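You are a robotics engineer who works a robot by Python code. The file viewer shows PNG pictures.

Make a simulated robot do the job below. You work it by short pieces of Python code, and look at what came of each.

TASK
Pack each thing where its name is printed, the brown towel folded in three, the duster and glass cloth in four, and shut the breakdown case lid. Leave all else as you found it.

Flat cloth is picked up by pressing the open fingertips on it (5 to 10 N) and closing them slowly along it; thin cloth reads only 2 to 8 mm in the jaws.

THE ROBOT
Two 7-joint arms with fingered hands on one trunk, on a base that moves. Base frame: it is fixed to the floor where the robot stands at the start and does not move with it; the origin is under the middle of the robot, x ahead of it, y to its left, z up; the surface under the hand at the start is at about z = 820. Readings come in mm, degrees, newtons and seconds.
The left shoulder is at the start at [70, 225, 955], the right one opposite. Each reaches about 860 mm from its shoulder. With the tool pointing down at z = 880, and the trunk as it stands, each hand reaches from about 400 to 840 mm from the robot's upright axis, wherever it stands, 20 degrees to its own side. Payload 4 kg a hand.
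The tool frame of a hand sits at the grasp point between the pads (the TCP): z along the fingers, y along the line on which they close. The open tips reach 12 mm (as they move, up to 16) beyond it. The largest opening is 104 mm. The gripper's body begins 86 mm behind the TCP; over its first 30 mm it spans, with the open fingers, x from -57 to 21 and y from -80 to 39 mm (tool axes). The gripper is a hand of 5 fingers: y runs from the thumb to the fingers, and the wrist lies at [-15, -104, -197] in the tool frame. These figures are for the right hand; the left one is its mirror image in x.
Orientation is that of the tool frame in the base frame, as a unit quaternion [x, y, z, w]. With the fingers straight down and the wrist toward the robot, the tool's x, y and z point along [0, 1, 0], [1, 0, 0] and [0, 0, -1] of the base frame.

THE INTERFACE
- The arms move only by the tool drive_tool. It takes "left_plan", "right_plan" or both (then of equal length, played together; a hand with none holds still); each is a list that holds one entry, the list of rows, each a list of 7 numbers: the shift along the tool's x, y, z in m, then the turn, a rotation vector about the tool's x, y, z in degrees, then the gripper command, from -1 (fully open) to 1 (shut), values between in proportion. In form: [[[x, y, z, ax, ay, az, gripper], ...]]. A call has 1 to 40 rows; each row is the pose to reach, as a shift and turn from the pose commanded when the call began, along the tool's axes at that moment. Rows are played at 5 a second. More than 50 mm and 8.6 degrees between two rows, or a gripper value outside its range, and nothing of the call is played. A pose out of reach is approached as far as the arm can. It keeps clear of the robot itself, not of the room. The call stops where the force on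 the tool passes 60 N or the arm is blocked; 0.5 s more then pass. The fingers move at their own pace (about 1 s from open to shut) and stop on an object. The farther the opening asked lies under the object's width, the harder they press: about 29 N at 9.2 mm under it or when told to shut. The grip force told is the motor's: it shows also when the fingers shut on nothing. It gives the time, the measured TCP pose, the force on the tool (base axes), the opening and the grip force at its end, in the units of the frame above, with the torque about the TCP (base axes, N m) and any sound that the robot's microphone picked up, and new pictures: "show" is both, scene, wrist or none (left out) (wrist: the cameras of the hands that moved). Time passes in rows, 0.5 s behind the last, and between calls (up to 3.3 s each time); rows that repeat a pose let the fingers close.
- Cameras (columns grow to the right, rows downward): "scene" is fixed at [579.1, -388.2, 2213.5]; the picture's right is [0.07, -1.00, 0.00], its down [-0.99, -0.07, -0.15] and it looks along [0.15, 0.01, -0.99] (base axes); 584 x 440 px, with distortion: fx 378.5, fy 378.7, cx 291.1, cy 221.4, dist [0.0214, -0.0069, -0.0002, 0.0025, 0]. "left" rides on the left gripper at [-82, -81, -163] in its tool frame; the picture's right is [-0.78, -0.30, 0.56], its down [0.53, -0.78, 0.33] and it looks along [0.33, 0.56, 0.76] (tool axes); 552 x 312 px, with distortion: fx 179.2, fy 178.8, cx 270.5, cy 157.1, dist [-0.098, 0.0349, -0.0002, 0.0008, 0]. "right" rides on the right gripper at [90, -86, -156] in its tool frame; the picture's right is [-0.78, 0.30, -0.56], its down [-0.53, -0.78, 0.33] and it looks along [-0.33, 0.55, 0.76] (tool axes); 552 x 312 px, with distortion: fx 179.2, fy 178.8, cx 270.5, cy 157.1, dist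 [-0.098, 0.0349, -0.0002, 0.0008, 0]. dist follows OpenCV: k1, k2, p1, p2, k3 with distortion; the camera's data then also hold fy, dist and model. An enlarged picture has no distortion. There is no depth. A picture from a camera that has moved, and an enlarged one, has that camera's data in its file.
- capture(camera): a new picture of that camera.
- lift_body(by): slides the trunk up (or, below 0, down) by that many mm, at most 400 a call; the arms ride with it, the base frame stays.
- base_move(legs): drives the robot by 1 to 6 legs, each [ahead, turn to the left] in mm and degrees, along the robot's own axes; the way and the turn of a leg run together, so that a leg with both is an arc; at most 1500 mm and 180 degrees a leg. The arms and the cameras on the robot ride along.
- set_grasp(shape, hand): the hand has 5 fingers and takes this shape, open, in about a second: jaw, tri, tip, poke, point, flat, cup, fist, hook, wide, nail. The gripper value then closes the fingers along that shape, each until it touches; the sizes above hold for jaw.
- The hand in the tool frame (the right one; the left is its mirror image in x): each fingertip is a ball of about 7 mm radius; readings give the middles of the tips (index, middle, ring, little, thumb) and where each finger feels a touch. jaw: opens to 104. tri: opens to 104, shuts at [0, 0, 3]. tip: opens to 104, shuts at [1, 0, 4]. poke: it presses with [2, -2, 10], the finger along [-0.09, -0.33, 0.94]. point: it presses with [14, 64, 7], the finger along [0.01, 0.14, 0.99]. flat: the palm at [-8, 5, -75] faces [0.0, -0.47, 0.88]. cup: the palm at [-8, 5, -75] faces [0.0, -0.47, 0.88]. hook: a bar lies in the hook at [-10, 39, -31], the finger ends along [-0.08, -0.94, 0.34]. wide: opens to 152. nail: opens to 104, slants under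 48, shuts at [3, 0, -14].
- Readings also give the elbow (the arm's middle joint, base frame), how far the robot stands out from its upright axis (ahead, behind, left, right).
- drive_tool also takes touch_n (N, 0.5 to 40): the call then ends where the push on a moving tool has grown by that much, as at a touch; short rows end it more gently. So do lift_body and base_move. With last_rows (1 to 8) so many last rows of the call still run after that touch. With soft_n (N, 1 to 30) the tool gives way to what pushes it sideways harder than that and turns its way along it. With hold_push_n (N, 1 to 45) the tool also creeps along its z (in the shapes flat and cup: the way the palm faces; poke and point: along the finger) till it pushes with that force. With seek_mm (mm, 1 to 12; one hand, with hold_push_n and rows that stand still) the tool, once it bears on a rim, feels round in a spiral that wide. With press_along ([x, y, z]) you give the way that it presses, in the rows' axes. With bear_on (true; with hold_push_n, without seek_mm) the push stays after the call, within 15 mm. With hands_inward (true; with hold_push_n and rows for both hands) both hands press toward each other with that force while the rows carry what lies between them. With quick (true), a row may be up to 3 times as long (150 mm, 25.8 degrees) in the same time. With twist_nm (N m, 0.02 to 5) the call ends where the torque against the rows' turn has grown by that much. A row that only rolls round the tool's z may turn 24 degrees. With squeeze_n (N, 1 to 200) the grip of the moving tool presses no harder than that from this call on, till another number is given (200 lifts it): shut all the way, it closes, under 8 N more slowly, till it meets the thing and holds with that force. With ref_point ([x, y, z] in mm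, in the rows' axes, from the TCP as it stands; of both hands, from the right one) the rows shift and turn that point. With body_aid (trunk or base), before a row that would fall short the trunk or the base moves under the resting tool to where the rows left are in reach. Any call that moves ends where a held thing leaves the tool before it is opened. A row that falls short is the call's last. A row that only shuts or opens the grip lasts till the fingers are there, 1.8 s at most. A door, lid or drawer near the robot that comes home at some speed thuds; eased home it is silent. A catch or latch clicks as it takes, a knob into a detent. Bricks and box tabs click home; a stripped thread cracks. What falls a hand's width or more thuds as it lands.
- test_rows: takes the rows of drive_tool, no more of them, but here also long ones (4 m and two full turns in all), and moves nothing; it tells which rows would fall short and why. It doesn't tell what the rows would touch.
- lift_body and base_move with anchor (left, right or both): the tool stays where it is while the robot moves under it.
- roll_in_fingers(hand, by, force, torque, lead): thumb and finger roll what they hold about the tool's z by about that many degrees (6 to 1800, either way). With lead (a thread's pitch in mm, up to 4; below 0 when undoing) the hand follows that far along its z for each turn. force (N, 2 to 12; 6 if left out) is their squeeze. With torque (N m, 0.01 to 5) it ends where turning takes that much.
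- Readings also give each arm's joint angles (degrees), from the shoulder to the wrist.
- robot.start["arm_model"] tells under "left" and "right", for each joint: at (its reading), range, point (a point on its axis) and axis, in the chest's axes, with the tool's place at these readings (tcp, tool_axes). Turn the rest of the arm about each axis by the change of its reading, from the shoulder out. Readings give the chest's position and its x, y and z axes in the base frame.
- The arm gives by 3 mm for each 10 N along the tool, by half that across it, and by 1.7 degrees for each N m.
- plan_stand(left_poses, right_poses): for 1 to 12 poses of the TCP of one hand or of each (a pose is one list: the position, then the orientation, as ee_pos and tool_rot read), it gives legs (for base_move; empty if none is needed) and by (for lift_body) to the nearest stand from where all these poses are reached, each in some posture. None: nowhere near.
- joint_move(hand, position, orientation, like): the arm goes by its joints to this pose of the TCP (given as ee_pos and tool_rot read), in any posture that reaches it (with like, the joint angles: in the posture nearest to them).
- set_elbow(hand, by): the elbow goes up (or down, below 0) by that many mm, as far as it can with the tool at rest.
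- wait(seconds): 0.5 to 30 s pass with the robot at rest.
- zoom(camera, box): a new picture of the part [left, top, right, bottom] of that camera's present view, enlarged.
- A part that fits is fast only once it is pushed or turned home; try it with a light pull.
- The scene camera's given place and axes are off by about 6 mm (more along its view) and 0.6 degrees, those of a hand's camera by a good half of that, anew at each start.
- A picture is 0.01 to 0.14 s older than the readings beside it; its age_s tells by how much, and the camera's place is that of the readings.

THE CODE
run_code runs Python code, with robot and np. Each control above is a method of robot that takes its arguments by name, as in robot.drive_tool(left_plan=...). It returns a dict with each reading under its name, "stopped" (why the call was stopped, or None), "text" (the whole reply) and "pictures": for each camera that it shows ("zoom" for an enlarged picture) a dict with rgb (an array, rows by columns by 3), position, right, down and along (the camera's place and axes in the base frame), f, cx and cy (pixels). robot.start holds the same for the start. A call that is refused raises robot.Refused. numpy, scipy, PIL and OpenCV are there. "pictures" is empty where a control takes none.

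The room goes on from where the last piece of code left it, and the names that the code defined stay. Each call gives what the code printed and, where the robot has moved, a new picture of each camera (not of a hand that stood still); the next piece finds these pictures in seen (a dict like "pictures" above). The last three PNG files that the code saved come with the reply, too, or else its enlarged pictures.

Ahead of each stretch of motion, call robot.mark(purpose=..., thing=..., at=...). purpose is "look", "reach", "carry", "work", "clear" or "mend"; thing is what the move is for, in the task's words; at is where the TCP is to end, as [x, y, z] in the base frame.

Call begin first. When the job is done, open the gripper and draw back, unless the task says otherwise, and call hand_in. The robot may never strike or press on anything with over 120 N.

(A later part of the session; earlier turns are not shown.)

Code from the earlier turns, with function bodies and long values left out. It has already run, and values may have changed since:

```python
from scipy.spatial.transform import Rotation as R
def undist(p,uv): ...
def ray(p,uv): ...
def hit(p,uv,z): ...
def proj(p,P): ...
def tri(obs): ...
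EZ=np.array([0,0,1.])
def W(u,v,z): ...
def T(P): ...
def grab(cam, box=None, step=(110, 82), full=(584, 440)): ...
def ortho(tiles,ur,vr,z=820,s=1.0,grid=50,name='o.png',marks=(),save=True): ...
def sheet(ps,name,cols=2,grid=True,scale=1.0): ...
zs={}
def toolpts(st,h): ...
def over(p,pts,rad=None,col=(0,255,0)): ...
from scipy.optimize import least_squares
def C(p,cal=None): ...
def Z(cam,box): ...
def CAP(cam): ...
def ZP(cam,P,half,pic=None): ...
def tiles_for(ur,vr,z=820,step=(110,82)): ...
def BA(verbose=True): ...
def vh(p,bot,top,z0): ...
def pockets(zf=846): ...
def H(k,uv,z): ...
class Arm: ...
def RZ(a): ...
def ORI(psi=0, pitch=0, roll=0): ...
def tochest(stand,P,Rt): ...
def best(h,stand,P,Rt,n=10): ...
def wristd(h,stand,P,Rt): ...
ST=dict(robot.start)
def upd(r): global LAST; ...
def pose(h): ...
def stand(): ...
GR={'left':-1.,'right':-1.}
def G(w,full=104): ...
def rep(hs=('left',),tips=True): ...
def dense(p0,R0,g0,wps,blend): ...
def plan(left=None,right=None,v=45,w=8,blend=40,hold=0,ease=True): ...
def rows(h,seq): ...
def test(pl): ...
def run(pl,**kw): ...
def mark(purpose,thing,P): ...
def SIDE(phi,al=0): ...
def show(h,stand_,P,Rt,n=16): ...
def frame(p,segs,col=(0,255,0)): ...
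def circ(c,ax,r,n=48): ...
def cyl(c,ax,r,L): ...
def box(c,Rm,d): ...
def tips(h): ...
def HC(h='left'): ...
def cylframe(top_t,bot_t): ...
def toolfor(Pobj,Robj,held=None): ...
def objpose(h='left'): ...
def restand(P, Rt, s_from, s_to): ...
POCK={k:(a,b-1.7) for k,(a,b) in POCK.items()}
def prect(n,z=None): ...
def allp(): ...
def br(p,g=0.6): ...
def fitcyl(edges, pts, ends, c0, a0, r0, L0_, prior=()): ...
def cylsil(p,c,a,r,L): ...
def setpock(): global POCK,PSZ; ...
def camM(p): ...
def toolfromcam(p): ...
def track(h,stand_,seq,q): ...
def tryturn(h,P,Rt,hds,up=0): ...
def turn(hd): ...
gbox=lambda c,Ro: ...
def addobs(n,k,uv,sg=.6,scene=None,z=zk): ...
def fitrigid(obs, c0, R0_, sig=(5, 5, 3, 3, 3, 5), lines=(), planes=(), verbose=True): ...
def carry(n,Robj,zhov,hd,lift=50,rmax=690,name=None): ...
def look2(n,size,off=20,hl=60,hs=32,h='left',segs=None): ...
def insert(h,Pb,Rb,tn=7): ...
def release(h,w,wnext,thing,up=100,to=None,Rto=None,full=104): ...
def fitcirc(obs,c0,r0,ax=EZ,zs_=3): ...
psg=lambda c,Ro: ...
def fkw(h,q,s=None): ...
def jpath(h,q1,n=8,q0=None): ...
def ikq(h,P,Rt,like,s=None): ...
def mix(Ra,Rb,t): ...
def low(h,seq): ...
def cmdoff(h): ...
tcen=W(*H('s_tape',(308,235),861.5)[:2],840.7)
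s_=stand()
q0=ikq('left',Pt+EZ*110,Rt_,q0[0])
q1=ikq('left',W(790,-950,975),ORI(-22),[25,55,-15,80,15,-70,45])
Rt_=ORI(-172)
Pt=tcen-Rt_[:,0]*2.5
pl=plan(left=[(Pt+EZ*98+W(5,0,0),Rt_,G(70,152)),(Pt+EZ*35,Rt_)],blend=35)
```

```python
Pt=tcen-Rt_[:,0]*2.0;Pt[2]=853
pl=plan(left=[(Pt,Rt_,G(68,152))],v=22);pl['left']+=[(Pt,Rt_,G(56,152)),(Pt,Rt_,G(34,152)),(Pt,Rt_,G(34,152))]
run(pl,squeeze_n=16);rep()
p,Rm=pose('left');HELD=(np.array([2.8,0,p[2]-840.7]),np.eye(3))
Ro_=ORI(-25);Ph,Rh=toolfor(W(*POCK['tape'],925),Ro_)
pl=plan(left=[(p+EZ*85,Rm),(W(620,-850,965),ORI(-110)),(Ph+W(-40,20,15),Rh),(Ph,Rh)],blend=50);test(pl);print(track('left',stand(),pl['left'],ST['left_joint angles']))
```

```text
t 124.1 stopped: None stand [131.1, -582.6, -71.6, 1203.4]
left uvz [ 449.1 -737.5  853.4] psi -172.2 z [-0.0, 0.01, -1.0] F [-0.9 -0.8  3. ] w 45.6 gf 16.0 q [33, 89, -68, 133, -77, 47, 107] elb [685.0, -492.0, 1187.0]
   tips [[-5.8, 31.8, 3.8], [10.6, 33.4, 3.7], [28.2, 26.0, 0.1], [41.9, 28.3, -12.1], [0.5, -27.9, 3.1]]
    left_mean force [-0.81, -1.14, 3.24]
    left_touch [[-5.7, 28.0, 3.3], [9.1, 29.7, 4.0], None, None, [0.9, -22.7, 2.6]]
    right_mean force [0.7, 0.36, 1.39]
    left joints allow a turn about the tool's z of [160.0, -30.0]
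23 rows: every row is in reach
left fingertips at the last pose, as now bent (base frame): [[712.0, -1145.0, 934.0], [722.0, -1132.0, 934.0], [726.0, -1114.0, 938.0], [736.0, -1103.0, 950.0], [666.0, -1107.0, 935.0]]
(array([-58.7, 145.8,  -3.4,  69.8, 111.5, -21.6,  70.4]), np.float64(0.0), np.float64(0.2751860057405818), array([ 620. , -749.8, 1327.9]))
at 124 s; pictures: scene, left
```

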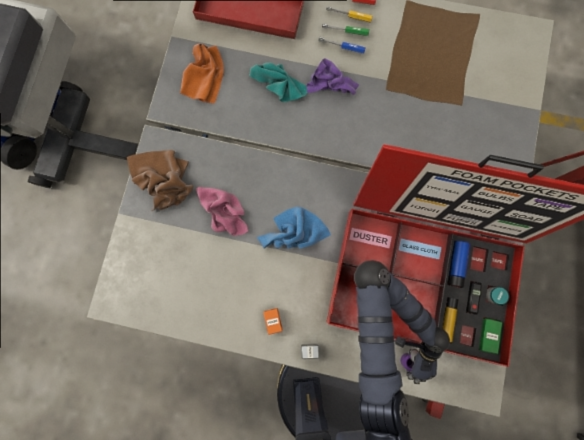

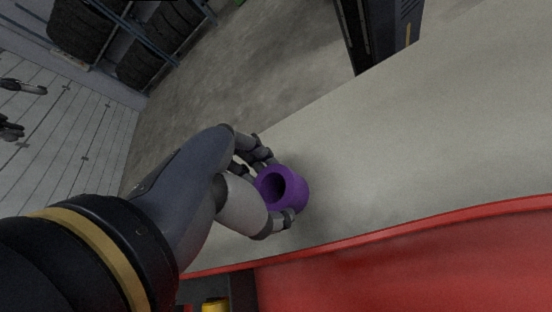

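```python
def qpath(h,q0,q1,Pf,n=60,wpos=.25):
    out=[];s=stand();q=q0.copy()
    for t in np.linspace(0,1,n):
        ql=q0+(q1-q0)*t;P=Pf(t)
        so=least_squares(lambda x:np.r_[(fkw(h,np.r_[x,ql[4:]],s)[0]-P)*wpos,(x-ql[:4])*[1,1,2,1]*.5],q[:4]);q=np.r_[so.x,ql[4:]];out.append(q)
    return np.array(out)
def qrows(h,Q,v=42,w=7.8):
    s=stand();F=[fkw(h,q,s)[:2] for q in Q];return [(a,b) for a,b in F]
qn=np.array(ST['left_joint angles']);P0=p+EZ*90+W(15,-10,0)
q0=ikq('left',P0,Rm,qn);P1=W(815,-970,955);q1=ikq('left',P1,ORI(-25),[33,52,-11,90,22,-90,50])
Q=qpath('left',q0,q1,lambda t:P0+(P1-P0)*t+(EZ*110+W(-40,-110,0))*np.sin(np.pi*t),n=13)
for q in Q:
    x,Rr_,P=fkw('left',q);print(np.round(q).astype(int).tolist(),T(x).round().tolist(),T(Rr_[:,2]).round(2).tolist(),'wrist',T(P[5]).round().tolist(),'elb',T(P[3]).round().tolist())
Ph,Rh=toolfor(W(*POCK['tape'],845.7+20.7+10),Ro_)
pl=plan(left=qrows('left',Q)+[(Ph+EZ*40,Rh),(Ph,Rh)],blend=25,v=[42]*14+[25]);r=test(pl);print(track('left',stand(),pl['left'],qn));print(low('left',pl['left']))
```

```text
[42.0, 96.0, -59.0, 137.0, -63.0, 59.0, 108.0] err 0.0 margin 7
[36.0, 50.0, -12.0, 86.0, 25.0, -89.0, 46.0] err 0.0 margin 26
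[42, 96, -59, 137, -63, 59, 108] [464.0, -748.0, 943.0] [-0.0, 0.01, -1.0] wrist [570.0, -749.0, 1140.0] elb [678.0, -470.0, 1223.0]
[40, 100, -56, 134, -56, 47, 103] [481.0, -801.0, 969.0] [-0.04, -0.19, -0.98] wrist [593.0, -747.0, 1155.0] elb [673.0, -459.0, 1240.0]
[38, 101, -52, 132, -48, 34, 98] [499.0, -852.0, 995.0] [-0.04, -0.38, -0.93] wrist [607.0, -748.0, 1161.0] elb [671.0, -456.0, 1248.0]
[35, 100, -49, 130, -41, 22, 93] [520.0, -899.0, 1019.0] [-0.01, -0.53, -0.85] wrist [616.0, -753.0, 1160.0] elb [672.0, -461.0, 1248.0]
[31, 98, -46, 128, -34, 10, 88] [544.0, -940.0, 1039.0] [0.04, -0.64, -0.77] wrist [618.0, -762.0, 1152.0] elb [677.0, -469.0, 1239.0]
[28, 94, -43, 127, -27, -3, 82] [571.0, -973.0, 1052.0] [0.13, -0.7, -0.7] wrist [616.0, -773.0, 1141.0] elb [682.0, -481.0, 1221.0]
[24, 89, -39, 125, -19, -15, 77] [601.0, -999.0, 1057.0] [0.22, -0.72, -0.66] wrist [611.0, -787.0, 1129.0] elb [686.0, -493.0, 1196.0]
[22, 83, -35, 124, -12, -27, 72] [635.0, -1015.0, 1055.0] [0.32, -0.69, -0.65] wrist [605.0, -803.0, 1119.0] elb [687.0, -507.0, 1164.0]
[21, 76, -31, 121, -5, -40, 67] [672.0, -1022.0, 1044.0] [0.4, -0.6, -0.69] wrist [602.0, -821.0, 1114.0] elb [683.0, -522.0, 1128.0]
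[21, 69, -26, 117, 3, -52, 62] [710.0, -1020.0, 1027.0] [0.43, -0.48, -0.76] wrist [607.0, -842.0, 1115.0] elb [676.0, -540.0, 1092.0]
[23, 62, -22, 111, 10, -64, 57] [750.0, -1011.0, 1004.0] [0.4, -0.32, -0.86] wrist [626.0, -867.0, 1122.0] elb [665.0, -564.0, 1062.0]
[28, 55, -17, 101, 17, -77, 52] [787.0, -994.0, 979.0] [0.26, -0.15, -0.95] wrist [664.0, -893.0, 1136.0] elb [654.0, -597.0, 1042.0]
[36, 50, -12, 86, 25, -89, 46] [815.0, -970.0, 955.0] [-0.0, -0.0, -1.0] wrist [727.0, -912.0, 1152.0] elb [648.0, -634.0, 1039.0]
29 rows: every row is in reach
left fingertips at the last pose, as now bent (base frame): [[712.0, -1146.0, 885.0], [722.0, -1132.0, 885.0], [726.0, -1114.0, 889.0], [736.0, -1104.0, 901.0], [666.0, -1107.0, 886.0]]
(array([ 42.7,  49.3, -26.3,  66.9,  27.5, -72.1,  47. ]), np.float64(7.72628095417511), np.float64(0.24449040079604448), array([ 650.3, -655.9, 1052.9]))
[([453.0, -740.0, 876.0], 864), ([467.0, -759.0, 947.0], 934), ([485.0, -814.0, 976.0], 952), ([507.0, -870.0, 1004.0], 969), ([534.0, -923.0, 1031.0], 985), ([566.0, -967.0, 1049.0], 995), ([603.0, -999.0, 1056.0], 997), ([644.0, -1016.0, 1052.0], 991), ([685.0, -1021.0, 1038.0], 980), ([724.0, -1017.0, 1019.0], 967), ([760.0, -1006.0, 997.0], 955), ([790.0, -991.0, 976.0], 947), ([812.0, -976.0, 958.0], 944), ([860.0, -997.0, 918.0], 907), ([861.0, -997.0, 889.0], 878)]
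at 124 s; pictures: scene
```

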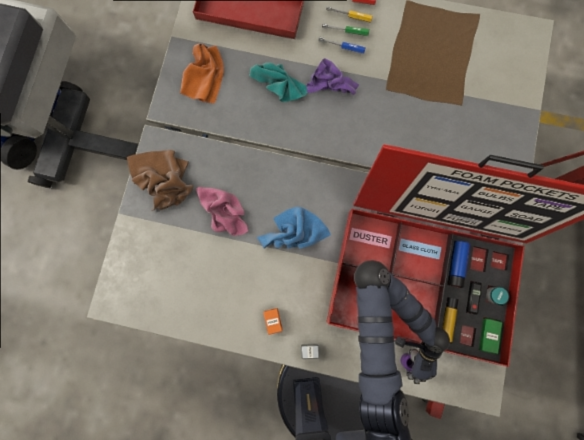

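```python
HELD=(np.array([2.6,2.5,p[2]-840.7]),np.eye(3));Ph,Rh=toolfor(W(*POCK['tape'],845.7+20.7+10),Ro_)
pl=plan(left=qrows('left',Q)+[(Ph+EZ*40,Rh),(Ph,Rh)],blend=25,v=[42]*14+[22])
mark('carry','tape',Ph-EZ*28);run(pl);rep();cmdoff('left')
a,b=look2('tape',None,off=0,hs=28,segs=lambda c,Ro:cyl(c,Ro[:,2],26.7,41.5))
```

```text
t 131.1 stopped: None stand [131.2, -582.9, -71.6, 1202.8]
left uvz [ 858.5 -996.2  889. ] psi -24.8 z [-0.0, -0.0, -1.0] F [ 0.7  3.1 -1.5] w 45.3 gf 15.5 q [-67, 137, 13, 68, 88, -28, 82] elb [650.0, -728.0, 1282.0]
   tips [[-5.8, 31.8, 3.8], [10.6, 33.6, 3.9], [28.2, 26.0, 0.1], [41.9, 28.3, -12.1], [-0.3, -29.3, 2.9]]
    left_touch [[-5.7, 27.5, 3.8], [8.6, 29.6, 3.4], None, None, [0.0, -23.2, 3.0]]
    left joints allow a turn about the tool's z of [20.0, -10.0]
left commanded - measured [ 0.5  0.9 -0. ] spread 0.6
h91 s91 obj [ 861.8 -994.9  876.3] pocket [ 862.  -994.8]
at 131 s; pictures: scene, left, o1.png
```

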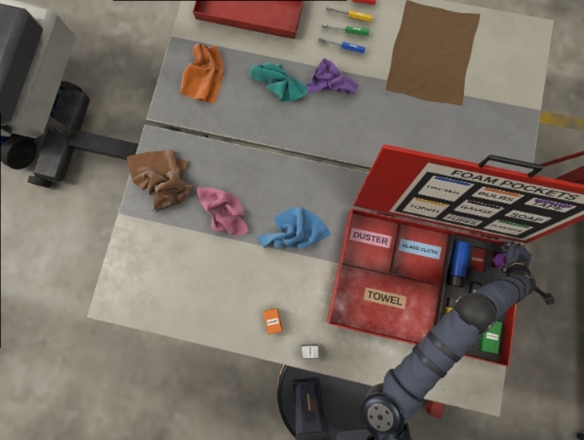

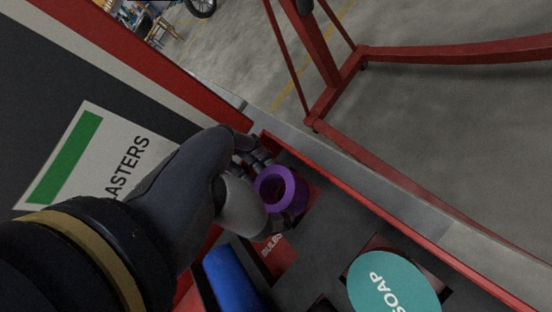

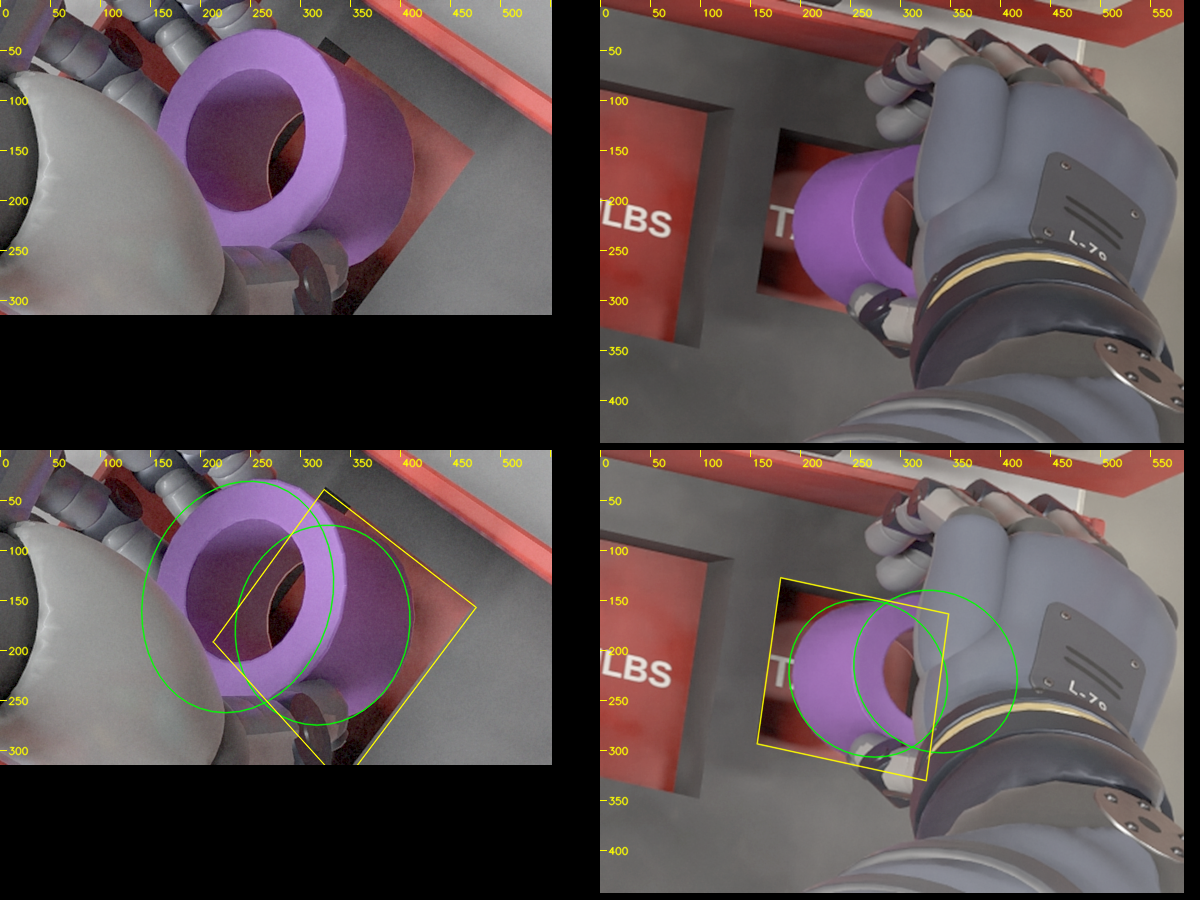

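```python
p,Rm=pose('left');Pb=p+W(0,1.0,0);Pb[2]=859
insert('left',Pb,Rm,tn=6);rep()
c,Ro=objpose();sheet([br(ZP('left',c,60)),br(ZP('scene',c,28),.75)],'o1.png')
```

```text
t 132.2 stopped: None stand [131.7, -582.1, -71.6, 1202.3]
left uvz [ 860.5 -994.3  882.4] psi -24.7 z [0.01, -0.01, -1.0] F [-0.8 -2.4 -2.4] w 45.3 gf 15.9 q [-66, 143, 2, 68, 96, -20, 85] elb [632.0, -754.0, 1290.0]
   tips [[-5.8, 31.8, 3.8], [10.6, 33.6, 3.9], [28.2, 26.0, 0.1], [41.9, 28.3, -12.1], [-0.3, -29.3, 2.9]]
    left_touch [[-6.5, 27.7, 3.9], [9.6, 28.5, 3.6], None, None, [0.2, -24.0, 3.0]]
    left hand out of reach, approached as far as the arm can row 3 (row 3: joint 1 at its end (1 is at the shoulder); short by 9.0 mm and 0.0 degrees)
    left joints allow a turn about the tool's z of [20.0, 0.0]
at 132 s; pictures: scene, left, o1.png
```

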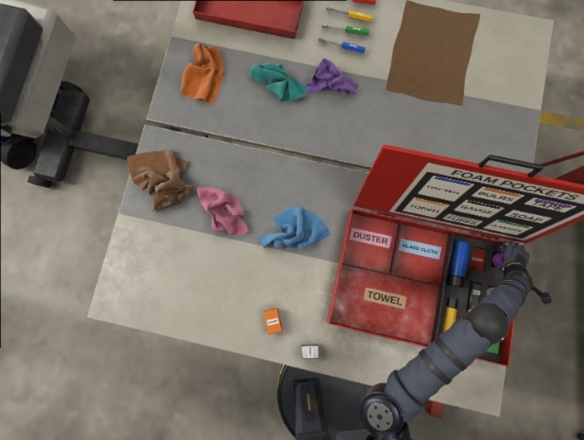

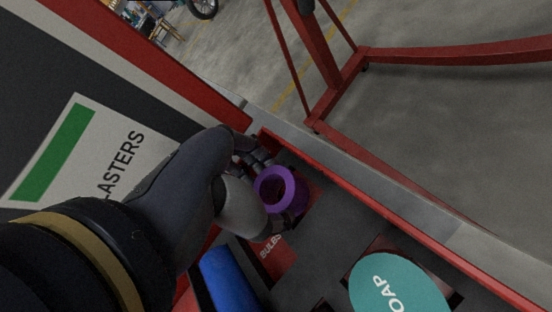

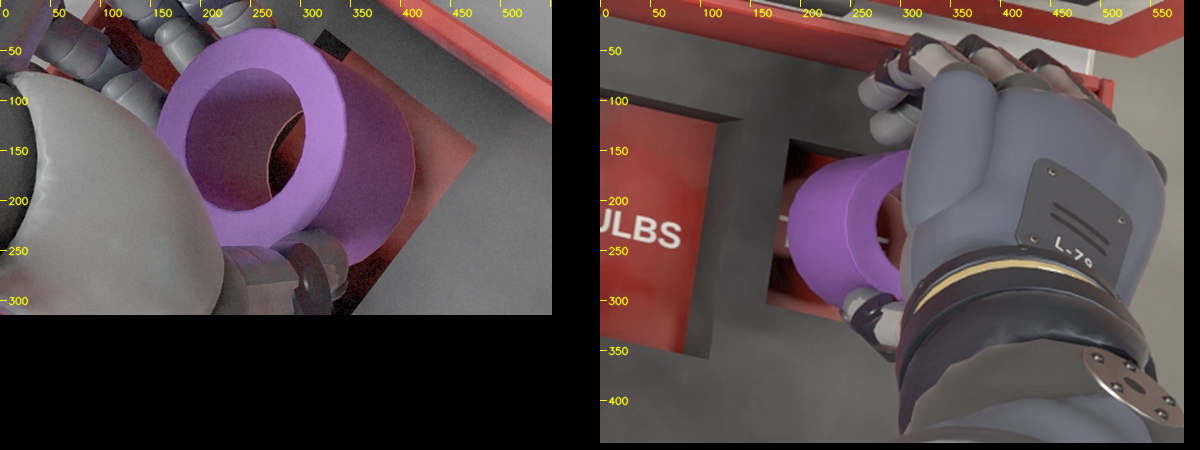

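```python
d=cmdoff('left')
a,b=look2('tape',None,off=0,hs=28,segs=lambda c,Ro:cyl(c,Ro[:,2],26.7,41.5))
```

```text
left commanded - measured [-0.6 -0.2 -0.2] spread 0.7
h93 s93 obj [ 863.9 -993.1  869.7] pocket [ 862.  -994.8]
at 132 s; pictures: scene, o1.png
```

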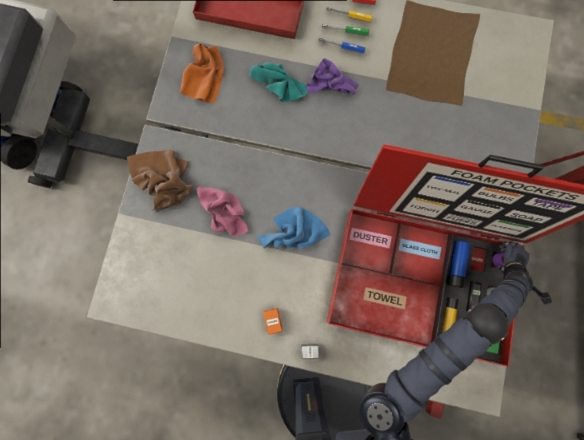

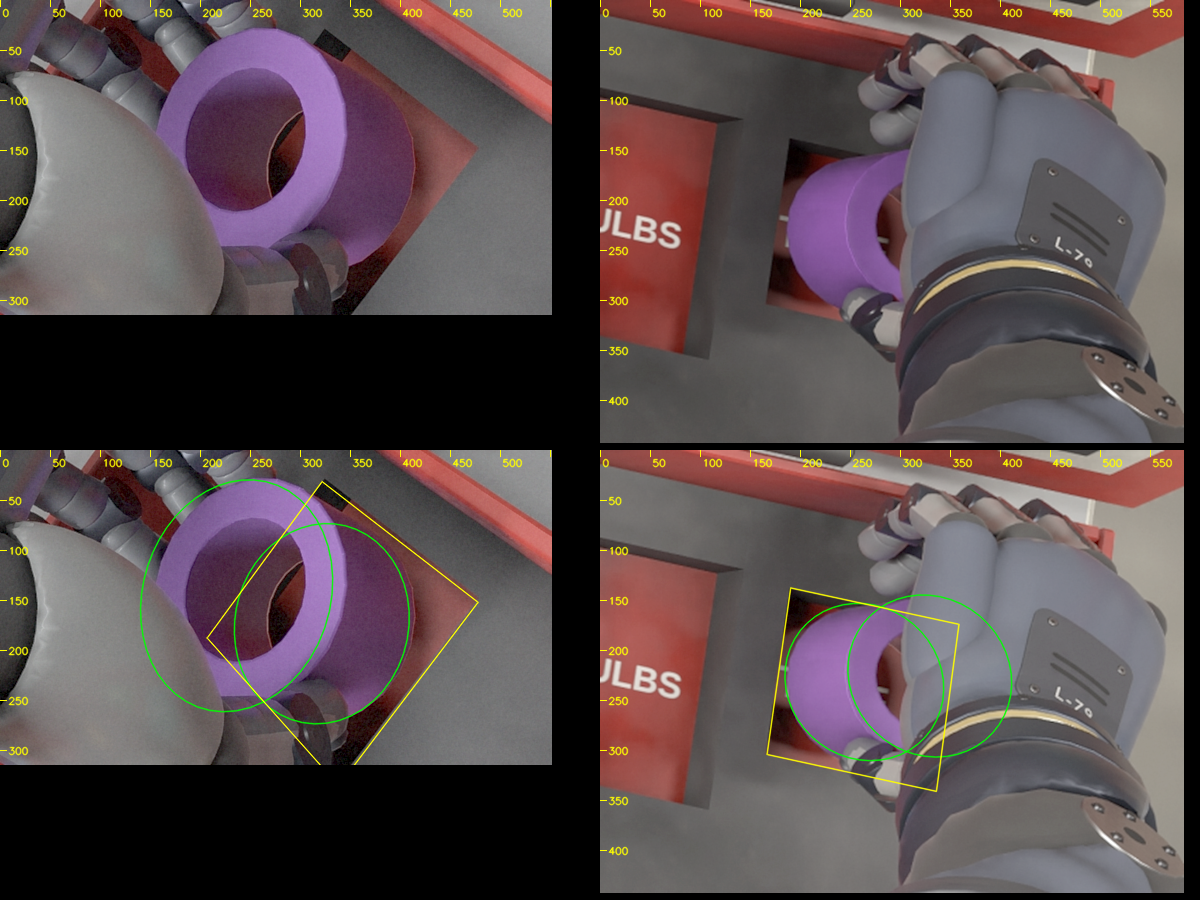

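```python
p,Rm=pose('left')
run({'left':[(p+W(-1.6,0,.5),Rm,GR['left'])]});rep(tips=False)
p,Rm=pose('left')
upd(robot.lift_body(by=float(859.5-p[2]),touch_n=6));rep()
c,Ro=objpose();sheet([br(ZP('left',c,60)),br(ZP('scene',c,28),.75)],'o1.png')
```

```text
t 132.7 stopped: None stand [131.3, -582.4, -71.6, 1202.4]
left uvz [ 858.9 -994.3  883.4] psi -24.7 z [0.01, -0.01, -1.0] F [-0.9 -2.6 -2.5] w 45.3 gf 15.9 q [-66, 144, 1, 69, 95, -20, 86] elb [631.0, -754.0, 1292.0]
    left_touch [[-5.7, 28.0, 3.5], [8.8, 28.1, 4.3], None, None, [0.1, -23.7, 2.6]]
    left joints allow a turn about the tool's z of [20.0, 0.0]
t 134.7 stopped: the force on the tool changed by as much as was asked; the commanded pose is now the measured one stand [131.0, -582.4, -71.6, 1181.2]
left uvz [ 858.6 -995.4  863.2] psi -24.7 z [0.01, -0.01, -1.0] F [-0.2  0.4  2.3] w 45.3 gf 15.8 q [-66, 143, 3, 68, 94, -21, 86] elb [634.0, -751.0, 1269.0]
   tips [[-5.8, 31.8, 3.8], [10.7, 33.0, 3.5], [28.2, 26.0, 0.1], [41.9, 28.3, -12.1], [-0.1, -28.5, 2.2]]
    left_touch [[-4.7, 28.4, 4.0], [8.6, 28.1, 3.6], None, None, [-0.7, -23.5, 3.4]]
at 135 s; pictures: scene, right, left, o1.png
```

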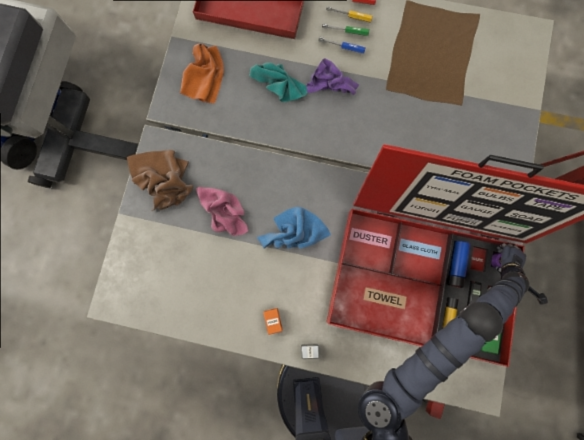

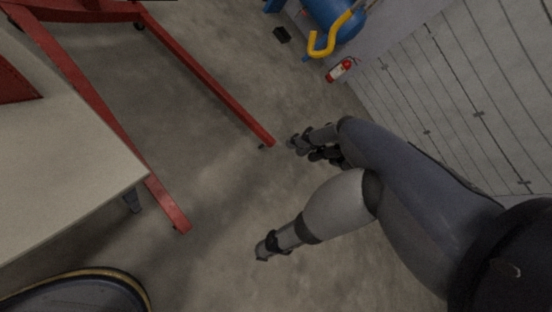

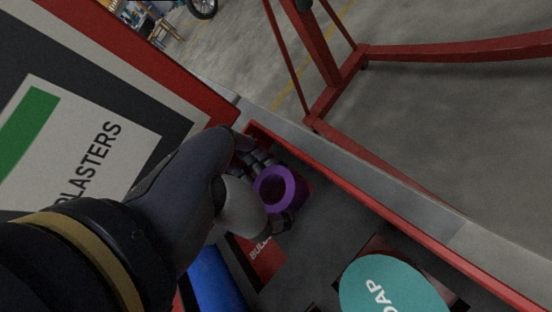

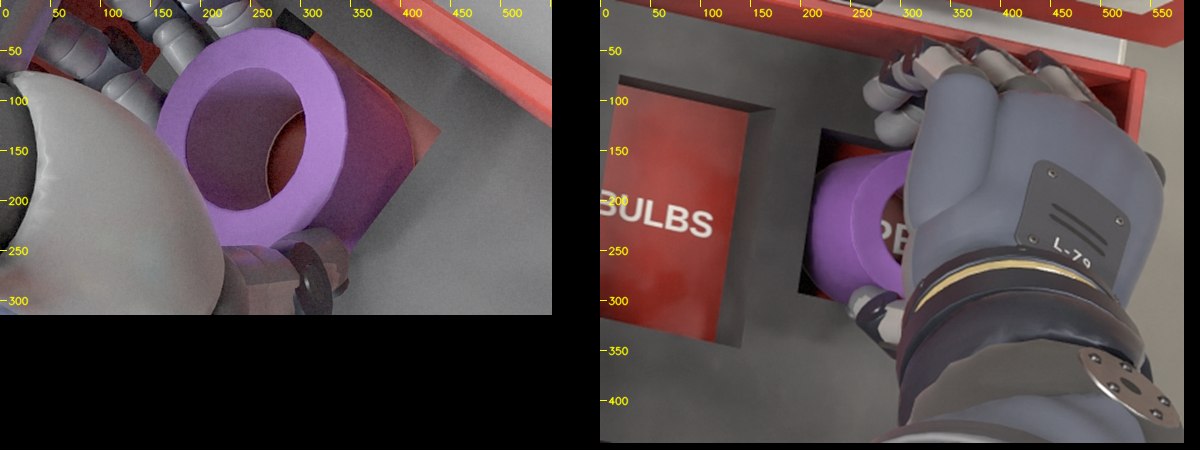

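```python
p,Rm=pose('left');to=W(770,-920,1000);mark('clear','tape',to);GR['left']=G(60,152)
pl=plan(left=[(p+W(-2,1,50),Rm),(to,Rm,G(70,152))],blend=25);pl['left']=[(p,Rm,G(60,152))]*2+pl['left'];test(pl);run(pl);rep();cmdoff('left')
s_=stand();Pr,Rr_=restand(W(440,440,1040),ORI(5),(0,0,0,0),s_);print(T(Pr))
for like in([0,50,10,115,50,-75,15],[-20,70,20,120,60,-60,10]):
    q1=ikq('left',Pr,Rr_,like);jpath('left',q1,7)
sheet([br(ZP('scene',W(830,-950,850),40),.7)],'o1.png',cols=1)
```

```text
8 rows: every row is in reach
left fingertips at the last pose, as now bent (base frame): [[636.0, -1055.0, 996.0], [646.0, -1041.0, 996.0], [650.0, -1023.0, 1000.0], [659.0, -1013.0, 1012.0], [589.0, -1016.0, 996.0]]
t 137.6 stopped: None stand [131.2, -582.5, -71.6, 1184.3]
left uvz [ 771.  -919.2  999.7] psi -24.7 z [0.01, -0.01, -1.0] F [0.1 0.4 0.3] w 69.8 gf 0.1 q [-26, 131, -1, 105, 75, -44, 93] elb [640.0, -605.0, 1369.0]
   tips [[-6.2, 42.3, 4.3], [11.1, 42.0, 4.4], [27.1, 42.0, -0.6], [41.7, 42.9, -12.9], [-0.7, -43.2, 2.7]]
    left joints allow a turn about the tool's z of [30.0, -130.0]
left commanded - measured [ 0.   0.1 -0.2] spread 0.8
[ 687.5 -861.1 1040. ]
[5.0, 64.0, 25.0, 121.0, 63.0, -94.0, 22.0] err 0.1 margin 21
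tcp [770.0, -919.0, 1000.0] lowest 988 wrist [680.0, -860.0, 1196.0] elbow [640.0, -605.0, 1368.0]
tcp [758.0, -904.0, 1002.0] lowest 989 wrist [679.0, -843.0, 1202.0] elbow [663.0, -560.0, 1330.0]
tcp [744.0, -893.0, 1008.0] lowest 992 wrist [676.0, -827.0, 1211.0] elbow [678.0, -525.0, 1282.0]
tcp [729.0, -884.0, 1016.0] lowest 1000 wrist [673.0, -811.0, 1219.0] elbow [685.0, -501.0, 1226.0]
tcp [715.0, -876.0, 1025.0] lowest 1010 wrist [668.0, -795.0, 1228.0] elbow [685.0, -490.0, 1167.0]
tcp [701.0, -869.0, 1033.0] lowest 1020 wrist [664.0, -777.0, 1234.0] elbow [677.0, -494.0, 1107.0]
tcp [688.0, -861.0, 1040.0] lowest 1029 wrist [660.0, -759.0, 1237.0] elbow [661.0, -511.0, 1050.0]
[-17.0, 77.0, 36.0, 121.0, 71.0, -80.0, 28.0] err 0.0 margin 23
tcp [770.0, -919.0, 1000.0] lowest 988 wrist [680.0, -860.0, 1196.0] elbow [640.0, -605.0, 1368.0]
tcp [744.0, -915.0, 994.0] lowest 979 wrist [671.0, -853.0, 1196.0] elbow [661.0, -575.0, 1335.0]
tcp [721.0, -911.0, 997.0] lowest 979 wrist [664.0, -843.0, 1202.0] elbow [676.0, -548.0, 1297.0]
tcp [705.0, -905.0, 1005.0] lowest 987 wrist [659.0, -829.0, 1211.0] elbow [685.0, -523.0, 1256.0]
tcp [694.0, -895.0, 1017.0] lowest 1000 wrist [657.0, -811.0, 1221.0] elbow [687.0, -502.0, 1211.0]
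tcp [688.0, -880.0, 1030.0] lowest 1015 wrist [658.0, -787.0, 1231.0] elbow [683.0, -485.0, 1165.0]
tcp [688.0, -861.0, 1040.0] lowest 1029 wrist [660.0, -759.0, 1237.0] elbow [673.0, -472.0, 1119.0]
at 138 s; pictures: scene, left, o1.png
```

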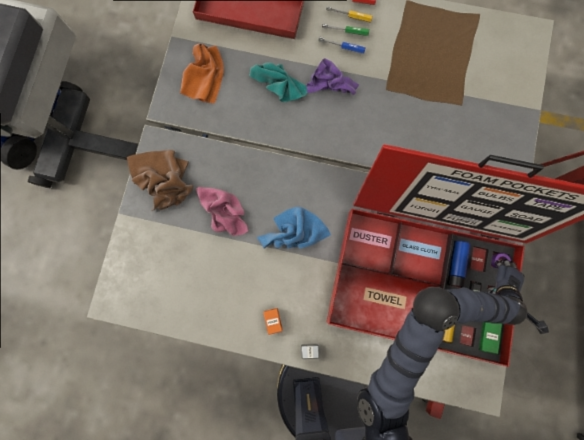

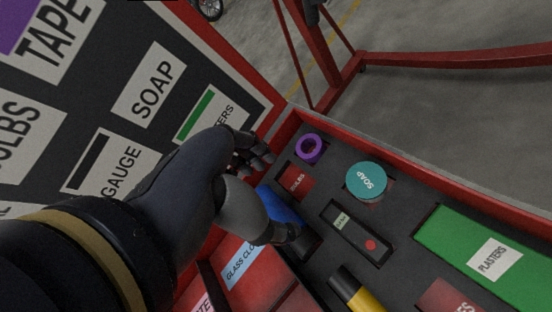

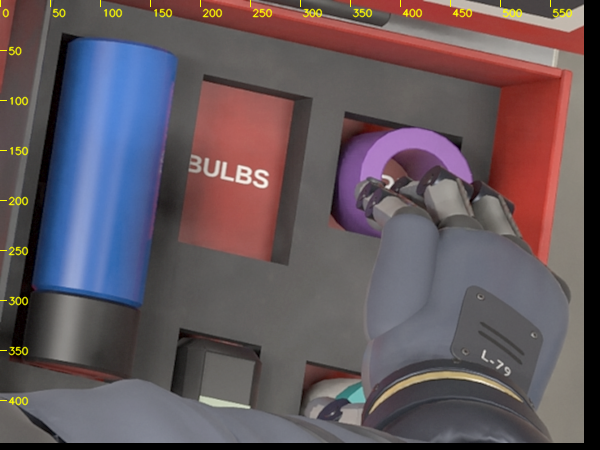

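```python
def jmove(h,P,Rt,like):
    r=upd(robot.joint_move(hand=h,position=[float(x) for x in P],orientation=R.from_matrix(Rt).as_quat().tolist(),like=[float(x) for x in like]));return r
Pr,Rr_=restand(W(420,450,1010),ORI(8),(0,0,0,0),s_);q1=ikq('left',Pr,Rr_,[0,60,15,120,60,-85,22])
mark('clear','tape',Pr);jmove('left',Pr,Rr_,q1);rep(tips=False)
s_=stand();s2=(s_[0],s_[1],22,s_[3])
fc=H('s_bf',[(379,292),(497,285),(500,375),(382,380)],856);fcen=W(*fc.mean(0)[:2],838);Rf=ORI(105.4);Pf=fcen+Rf[:,0]*9;Pf[2]=850
Pq,Rq=restand(Pf+EZ*170+W(40,-60,0),ORI(80),s2,s_);print(T(Pq))
for like in([60,35,-80,125,45,-70,10],):
    q1=ikq('right',Pq,Rq,like);jpath('right',q1,9)
    P3,R3=restand(Pf,Rf,s2,s_);print(track('right',s_,[(Pq+(P3-Pq)*t,mix(Rq,R3,t)) for t in np.linspace(0,1,8)],q1))
```

```text
[-9.0, 62.0, 34.0, 125.0, 61.0, -90.0, 23.0] err 0.1 margin 19
t 140.6 stopped: None stand [131.2, -582.6, -71.6, 1184.6]
left uvz [ 690.2 -839.2 1010.3] psi -63.6 z [-0.0, -0.0, -1.0] F [0.6 0.6 1.5] w 69.8 gf 0.0 q [-11, 63, 35, 125, 62, -88, 24] elb [648.0, -473.0, 1047.0]
[ 236.4 -893.9 1020. ]
[69.0, 29.0, -62.0, 141.0, 64.0, -89.0, 43.0] err 0.3 margin 3
tcp [205.0, -1113.0, 1035.0] lowest 1023 wrist [157.0, -1019.0, 1232.0] elbow [-148.0, -1038.0, 1177.0]
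tcp [292.0, -982.0, 1049.0] lowest 982 wrist [159.0, -1000.0, 1228.0] elbow [-143.0, -1039.0, 1166.0]
tcp [336.0, -877.0, 1135.0] lowest 1040 wrist [160.0, -982.0, 1225.0] elbow [-137.0, -1040.0, 1155.0]
tcp [350.0, -849.0, 1241.0] lowest 1100 wrist [159.0, -964.0, 1222.0] elbow [-132.0, -1040.0, 1144.0]
tcp [357.0, -893.0, 1303.0] lowest 1161 wrist [156.0, -946.0, 1221.0] elbow [-127.0, -1039.0, 1133.0]
tcp [364.0, -956.0, 1285.0] lowest 1131 wrist [152.0, -929.0, 1219.0] elbow [-122.0, -1038.0, 1121.0]
tcp [358.0, -983.0, 1201.0] lowest 1126 wrist [146.0, -913.0, 1218.0] elbow [-118.0, -1037.0, 1110.0]
tcp [319.0, -955.0, 1097.0] lowest 1049 wrist [139.0, -898.0, 1218.0] elbow [-113.0, -1034.0, 1098.0]
tcp [236.0, -894.0, 1020.0] lowest 1009 wrist [131.0, -884.0, 1217.0] elbow [-109.0, -1032.0, 1086.0]
(array([ 53.2,  23.9, -82.5, 122.9,  50.3, -64.2,  11.1]), np.float64(3.3875471167939963), np.float64(0.26432352925911573), array([ -91.2, -993.1, 1001.1]))
at 141 s; pictures: scene, left
```

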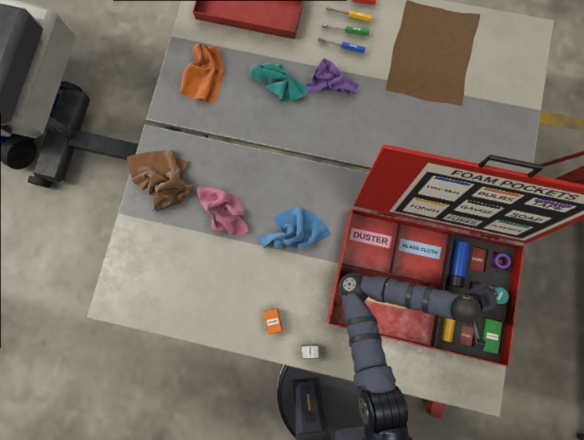

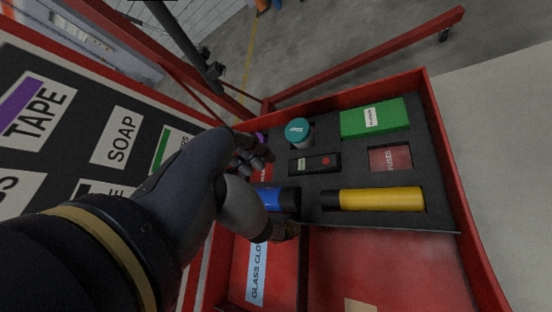

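```python
mark('reach','fuses',Pf)
Pq,Rq=restand(W(410,-40,1050),ORI(50),(0,0,0,0),s_);q1=ikq('right',Pq,Rq,[65,30,-70,125,55,-85,40]);print(T(Pq))
try:
    jmove('right',Pq,Rq,q1);rep(('right',),False)
except robot.Refused as e: print('refused',e)
```

```text
[73.0, 37.0, -58.0, 130.0, 70.0, -86.0, 36.0] err 0.0 margin 14
[ 222.6 -984.2 1050. ]
t 145.4 stopped: None stand [131.3, -582.5, -71.6, 1184.0]
right uvz [ 222.2 -984.6 1049.4] psi -21.7 z [-0.0, -0.0, -1.0] F [ 1.8 -1.3  1.2] w 103.8 gf 0.1 q [72, 36, -57, 130, 70, -86, 36] elb [-151.0, -1030.0, 1110.0]
at 145 s; pictures: scene, right
```

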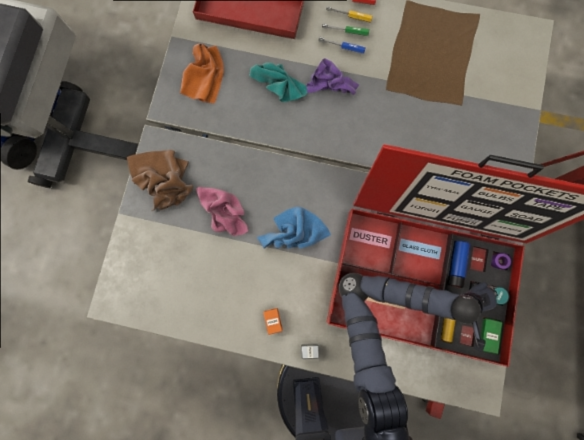

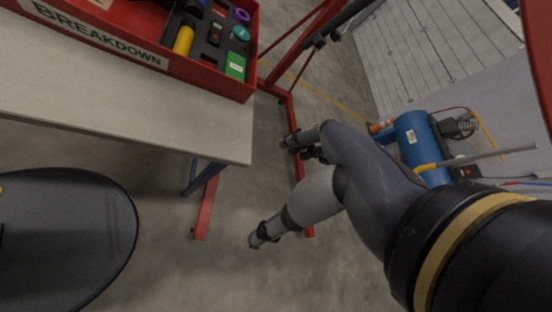

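```python
bc=H('s_bf',[(115,55),(212,27),(246,188),(148,212)],866.8);d=bc[0]-bc[3]+bc[1]-bc[2];bpsi=np.degrees(np.arctan2(d[1],d[0]));print(bc,bc.mean(0),bpsi,np.linalg.norm(d)/2)
bcen=W(*bc.mean(0)[:2],843.4);Rb_=ORI(bpsi)
s_=stand();p,Rm=pose('right')
def lin(ws,n=8):
    o=[]
    for (a,Ra),(b,Rb) in zip(ws[:-1],ws[1:]): o+=[(a+(b-a)*t,mix(Ra,Rb,t)) for t in np.linspace(0,1,n)[1:]]
    return o
for hd in(10,20,30,40):
    s2=(s_[0],s_[1],hd,s_[3]);cur=restand(p,Rm,s_,s2);q=ST['right_joint angles']
    for nm,P,Rt in(('pickF',Pf,Rf),('placeF',W(578,-913,860),ORI(0)),('pickB',bcen+EZ*15,Rb_),('placeB',W(852,-914,865),ORI(0))):
        q,wm,mx,el=track('right',s2,lin([cur,(P+EZ*90,Rt),(P,Rt)]),q);cur=(P+EZ*90,Rt)
        print(hd,nm,np.round(q).astype(int).tolist(),'m %.0f e %.0f'%(wm,mx),el.round().tolist())
```

```text
[[ 502.2 -206.3  866.8]
 [ 526.4 -251.2  866.8]
 [ 453.  -285.4  866.8]
 [ 431.  -239.9  866.8]] [ 478.1 -245.7  866.8] 25.123153235140386 79.88266496149299
10 pickF [55, 12, -85, 114, 56, -64, 2] m 13 e 0 [513.0, -792.0, 999.0]
10 placeF [38, 99, -71, 132, 30, -43, 76] m 0 e 34 [283.0, -1119.0, 1212.0]
10 pickB [67, -23, -95, 77, 32, -87, 87] m 0 e 17 [482.0, -600.0, 1068.0]
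10 placeB [77, 59, -92, 72, 67, -43, 35] m 17 e 0 [464.0, -1030.0, 1141.0]
20 pickF [53, 22, -82, 121, 51, -65, 9] m 13 e 0 [546.0, -782.0, 997.0]
20 placeF [50, 113, -93, 135, 21, -36, 85] m 0 e 88 [299.0, -1092.0, 1255.0]
20 pickB [54, -13, -80, 85, 15, -98, 79] m 0 e 62 [484.0, -594.0, 999.0]
20 placeB [27, 66, -25, 81, 53, -56, 26] m 3 e 0 [451.0, -1023.0, 1067.0]
30 pickF [49, 32, -79, 129, 46, -65, 16] m 9 e 0 [576.0, -768.0, 998.0]
30 placeF [67, 130, -112, 135, 22, -31, 77] m 0 e 162 [275.0, -1064.0, 1254.0]
30 pickB [58, -2, -82, 94, 20, -102, 88] m 0 e 134 [531.0, -577.0, 1011.0]
30 placeB [14, 93, -40, 86, 69, -33, 41] m 2 e 0 [481.0, -1022.0, 1193.0]
40 pickF [45, 43, -76, 136, 41, -65, 22] m 2 e 0 [605.0, -753.0, 1006.0]
40 placeF [11, 128, -102, 133, -50, -40, 171] m 0 e 234 [475.0, -944.0, 1368.0]
40 pickB [-66, 147, 58, 118, 53, -78, 137] m 0 e 193 [639.0, -666.0, 1291.0]
40 placeB [-45, 61, 50, 88, 58, -55, 20] m 0 e 52 [445.0, -998.0, 1070.0]
at 145 s; pictures: none, as the robot has not moved
```

```python
turn(4);rep(('left','right'),False)
pl=plan(right=[(Pf+EZ*95+W(15,-40,0),Rf,G(80)),(Pf,Rf),(Pf+EZ*90,Rf),(W(578,-913,945),ORI(0)),(W(578,-913,860),ORI(0))],blend=40);test(pl)
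print(track('right',stand(),pl['right'],ST['right_joint angles']))
```

```text
t 149.3 stopped: None stand [131.0, -582.2, 3.9, 1184.1]
left uvz [ 520.3 -105.4 1011. ] psi 11.9 z [0.0, -0.0, -1.0] F [-0.7  0.5  1.9] w 69.8 gf 0.1 q [-11, 64, 35, 125, 62, -88, 24] elb [156.0, -54.0, 1047.0]
right uvz [ 542.9 -594.3 1049.8] psi 53.8 z [0.0, 0.01, -1.0] F [1.6 1.7 1.5] w 103.8 gf 0.1 q [72, 37, -57, 130, 70, -86, 36] elb [493.0, -967.0, 1110.0]
26 rows: right hand would fall short: row 17, 18, 19, 20, 21 (row 17: joint 4 at its end (1 is at the shoulder); short by 31.0 mm and 6.0 degrees; another posture of the arm reaches the last pose; with body_aid the robot looks for a place from which the rows are in reach)
right fingertips at the last pose, as now bent (base frame): [[481.0, -998.0, 858.0], [479.0, -1015.0, 857.0], [477.0, -1032.0, 861.0], [472.0, -1046.0, 880.0], [365.0, -985.0, 858.0]]
(array([ 36.2,  88. , -62.8, 128.7,  35.8, -49.5,  65.8]), np.float64(0.0), np.float64(10.578508555608892), array([  262.7, -1128.8,  1165.9]))
at 149 s; pictures: scene, right, left
```

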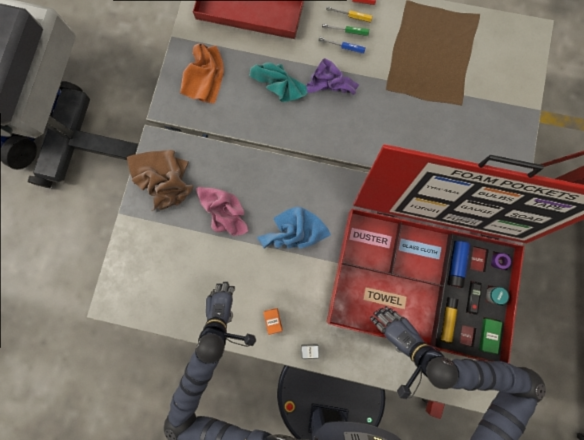

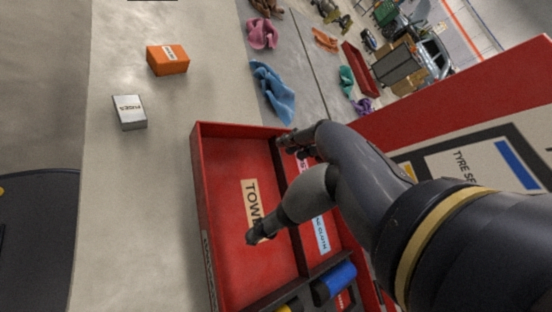

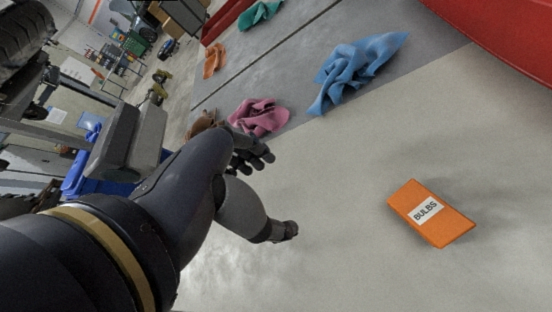

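```python
test(plan(right=[(Pf+EZ*95+W(15,-40,0),Rf,G(80)),(Pf,Rf),(Pf+EZ*90,Rf),(W(640,-680,945),ORI(70)),(W(600,-900,940),ORI(10)),(W(578,-913,860),ORI(0))],blend=50))
pl=plan(right=[(Pf+EZ*100+W(15,-40,0),Rf,G(80)),(Pf+EZ*35,Rf)],blend=40);run(pl);rep(('right',))
zs['r17']=ZP('right',fcen+EZ*15,60)
sheet([br(zs['r17'],.8),over(frame(br(zs['r17'],.8),box(fcen,Rf,(43.3,59.3,36))),tips('right'),7)],'o1.png')
```

```text
29 rows: every row is in reach
right fingertips at the last pose, as now bent (base frame): [[481.0, -998.0, 858.0], [479.0, -1015.0, 857.0], [477.0, -1032.0, 861.0], [472.0, -1046.0, 880.0], [365.0, -985.0, 858.0]]
t 151.7 stopped: None stand [131.0, -582.1, 3.9, 1184.1]
right uvz [ 395.  -397.7  884.1] psi 105.4 z [-0.0, -0.01, -1.0] F [2.  0.2 3.1] w 81.5 gf 0.0 q [58, 5, -83, 112, 62, -68, 0] elb [498.0, -790.0, 1013.0]
   tips [[5.5, 46.8, 2.8], [-11.2, 48.2, 4.2], [-26.7, 48.3, -0.1], [-43.1, 48.1, -14.6], [-0.7, -47.7, 3.0]]
    right joints allow a turn about the tool's z of [80.0, -90.0]
at 152 s; pictures: scene, right, o1.png
```

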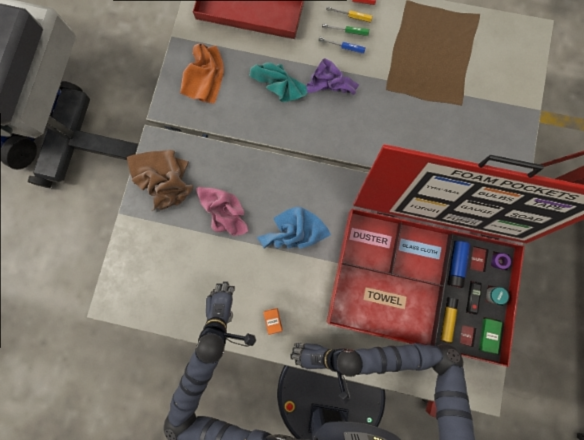

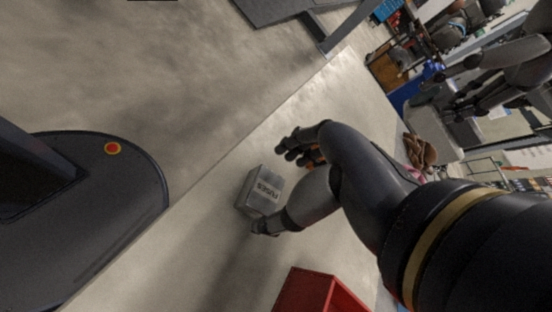

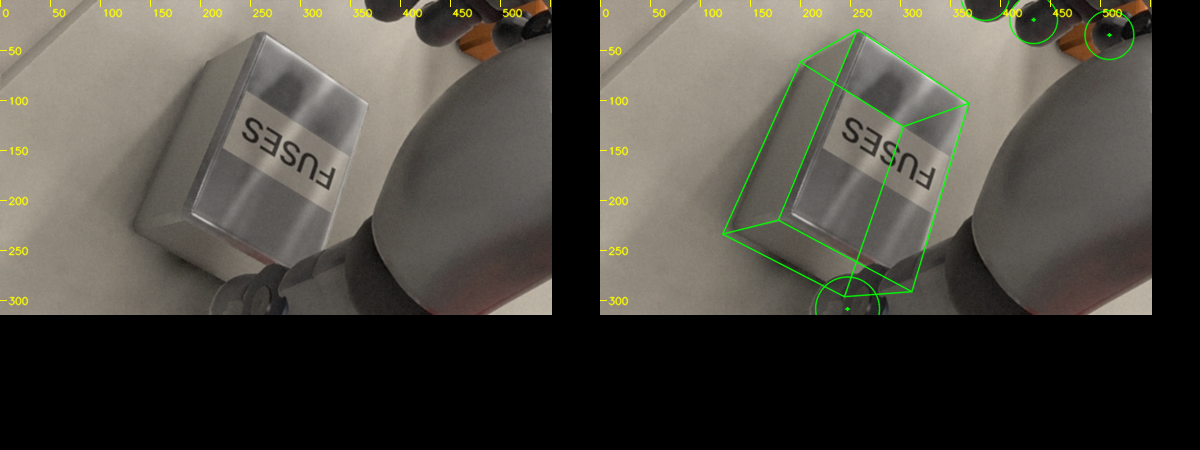

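```python
Pf=fcen+Rf[:,0]*9;Pf[2]=848.5
pl=plan(right=[(Pf,Rf,G(76))],v=22);pl['right']+=[(Pf,Rf,G(62)),(Pf,Rf,1),(Pf,Rf,1)]
run(pl,squeeze_n=16);rep(('right',))
p,Rm=pose('right');HELD=(np.array([-9.7,0,p[2]-837.5]),np.eye(3))
Ph,Rh=toolfor(W(*POCK['fuses'],845.7+17.5+9),ORI(0))
pl=plan(right=[(p+EZ*90,Rm),(W(640,-680,945),ORI(70)),(Ph+W(15,10,55),ORI(6)),(Ph,Rh)],blend=45,v=[45,45,45,25]);r=test(pl)
if 'every row' in r['text'] and ST['right_width']>45:
    mark('carry','fuses',Ph-EZ*26);run(pl);rep(('right',))
    fsg=lambda c,Ro:box(c,Ro,(43.3,59.3,35))
    a,b=look2('fuses',None,off=0,hl=60,hs=26,h='right',segs=fsg)
```

```text
t 154.4 stopped: None stand [131.0, -582.1, 3.9, 1184.1]
right uvz [ 395.8 -398.4  849. ] psi 105.3 z [-0.0, 0.0, -1.0] F [ 1.7 -0.1  2.4] w 53.9 gf 15.9 q [55, 6, -85, 109, 59, -64, -3] elb [487.0, -799.0, 996.0]
   tips [[6.2, 33.9, 4.0], [-10.8, 33.8, 4.2], [-26.3, 33.8, -0.5], [-43.1, 30.9, -12.5], [0.9, -34.5, 3.8]]
    left_mean force [-0.37, -0.52, 2.67]
    right_mean force [1.67, -0.25, 2.5]
    right_touch [[6.0, 30.5, 3.7], [-11.5, 29.2, 4.0], [-26.9, 28.0, 0.0], None, [1.5, -29.9, 3.0]]
    right joints allow a turn about the tool's z of [80.0, -90.0]
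22 rows: every row is in reach
right fingertips at the last pose, as now bent (base frame): [[459.0, -993.0, 879.0], [456.0, -1010.0, 879.0], [453.0, -1025.0, 883.0], [448.0, -1041.0, 895.0], [390.0, -987.0, 880.0]]
t 159.2 stopped: None stand [131.1, -582.5, 3.9, 1183.6]
right uvz [ 578.4 -912.1  882.8] psi 0.1 z [0.0, 0.01, -1.0] F [0.2 0.4 1.7] w 53.3 gf 15.9 q [37, 90, -59, 130, 41, -51, 63] elb [257.0, -1130.0, 1175.0]
   tips [[6.2, 33.9, 4.0], [-10.8, 33.8, 4.2], [-26.3, 33.8, -0.5], [-43.0, 30.3, -11.7], [0.5, -36.1, 1.9]]
    right_touch [[5.2, 30.3, 3.5], [-11.1, 28.6, 4.3], [-26.8, 29.4, 0.4], None, [-1.5, -31.5, 3.3]]
    right joints allow a turn about the tool's z of [110.0, -220.0]
h96 s96 obj [ 578.4 -921.7  871.2] pocket [ 577.7 -922. ]
at 159 s; pictures: scene, right, o1.png
```

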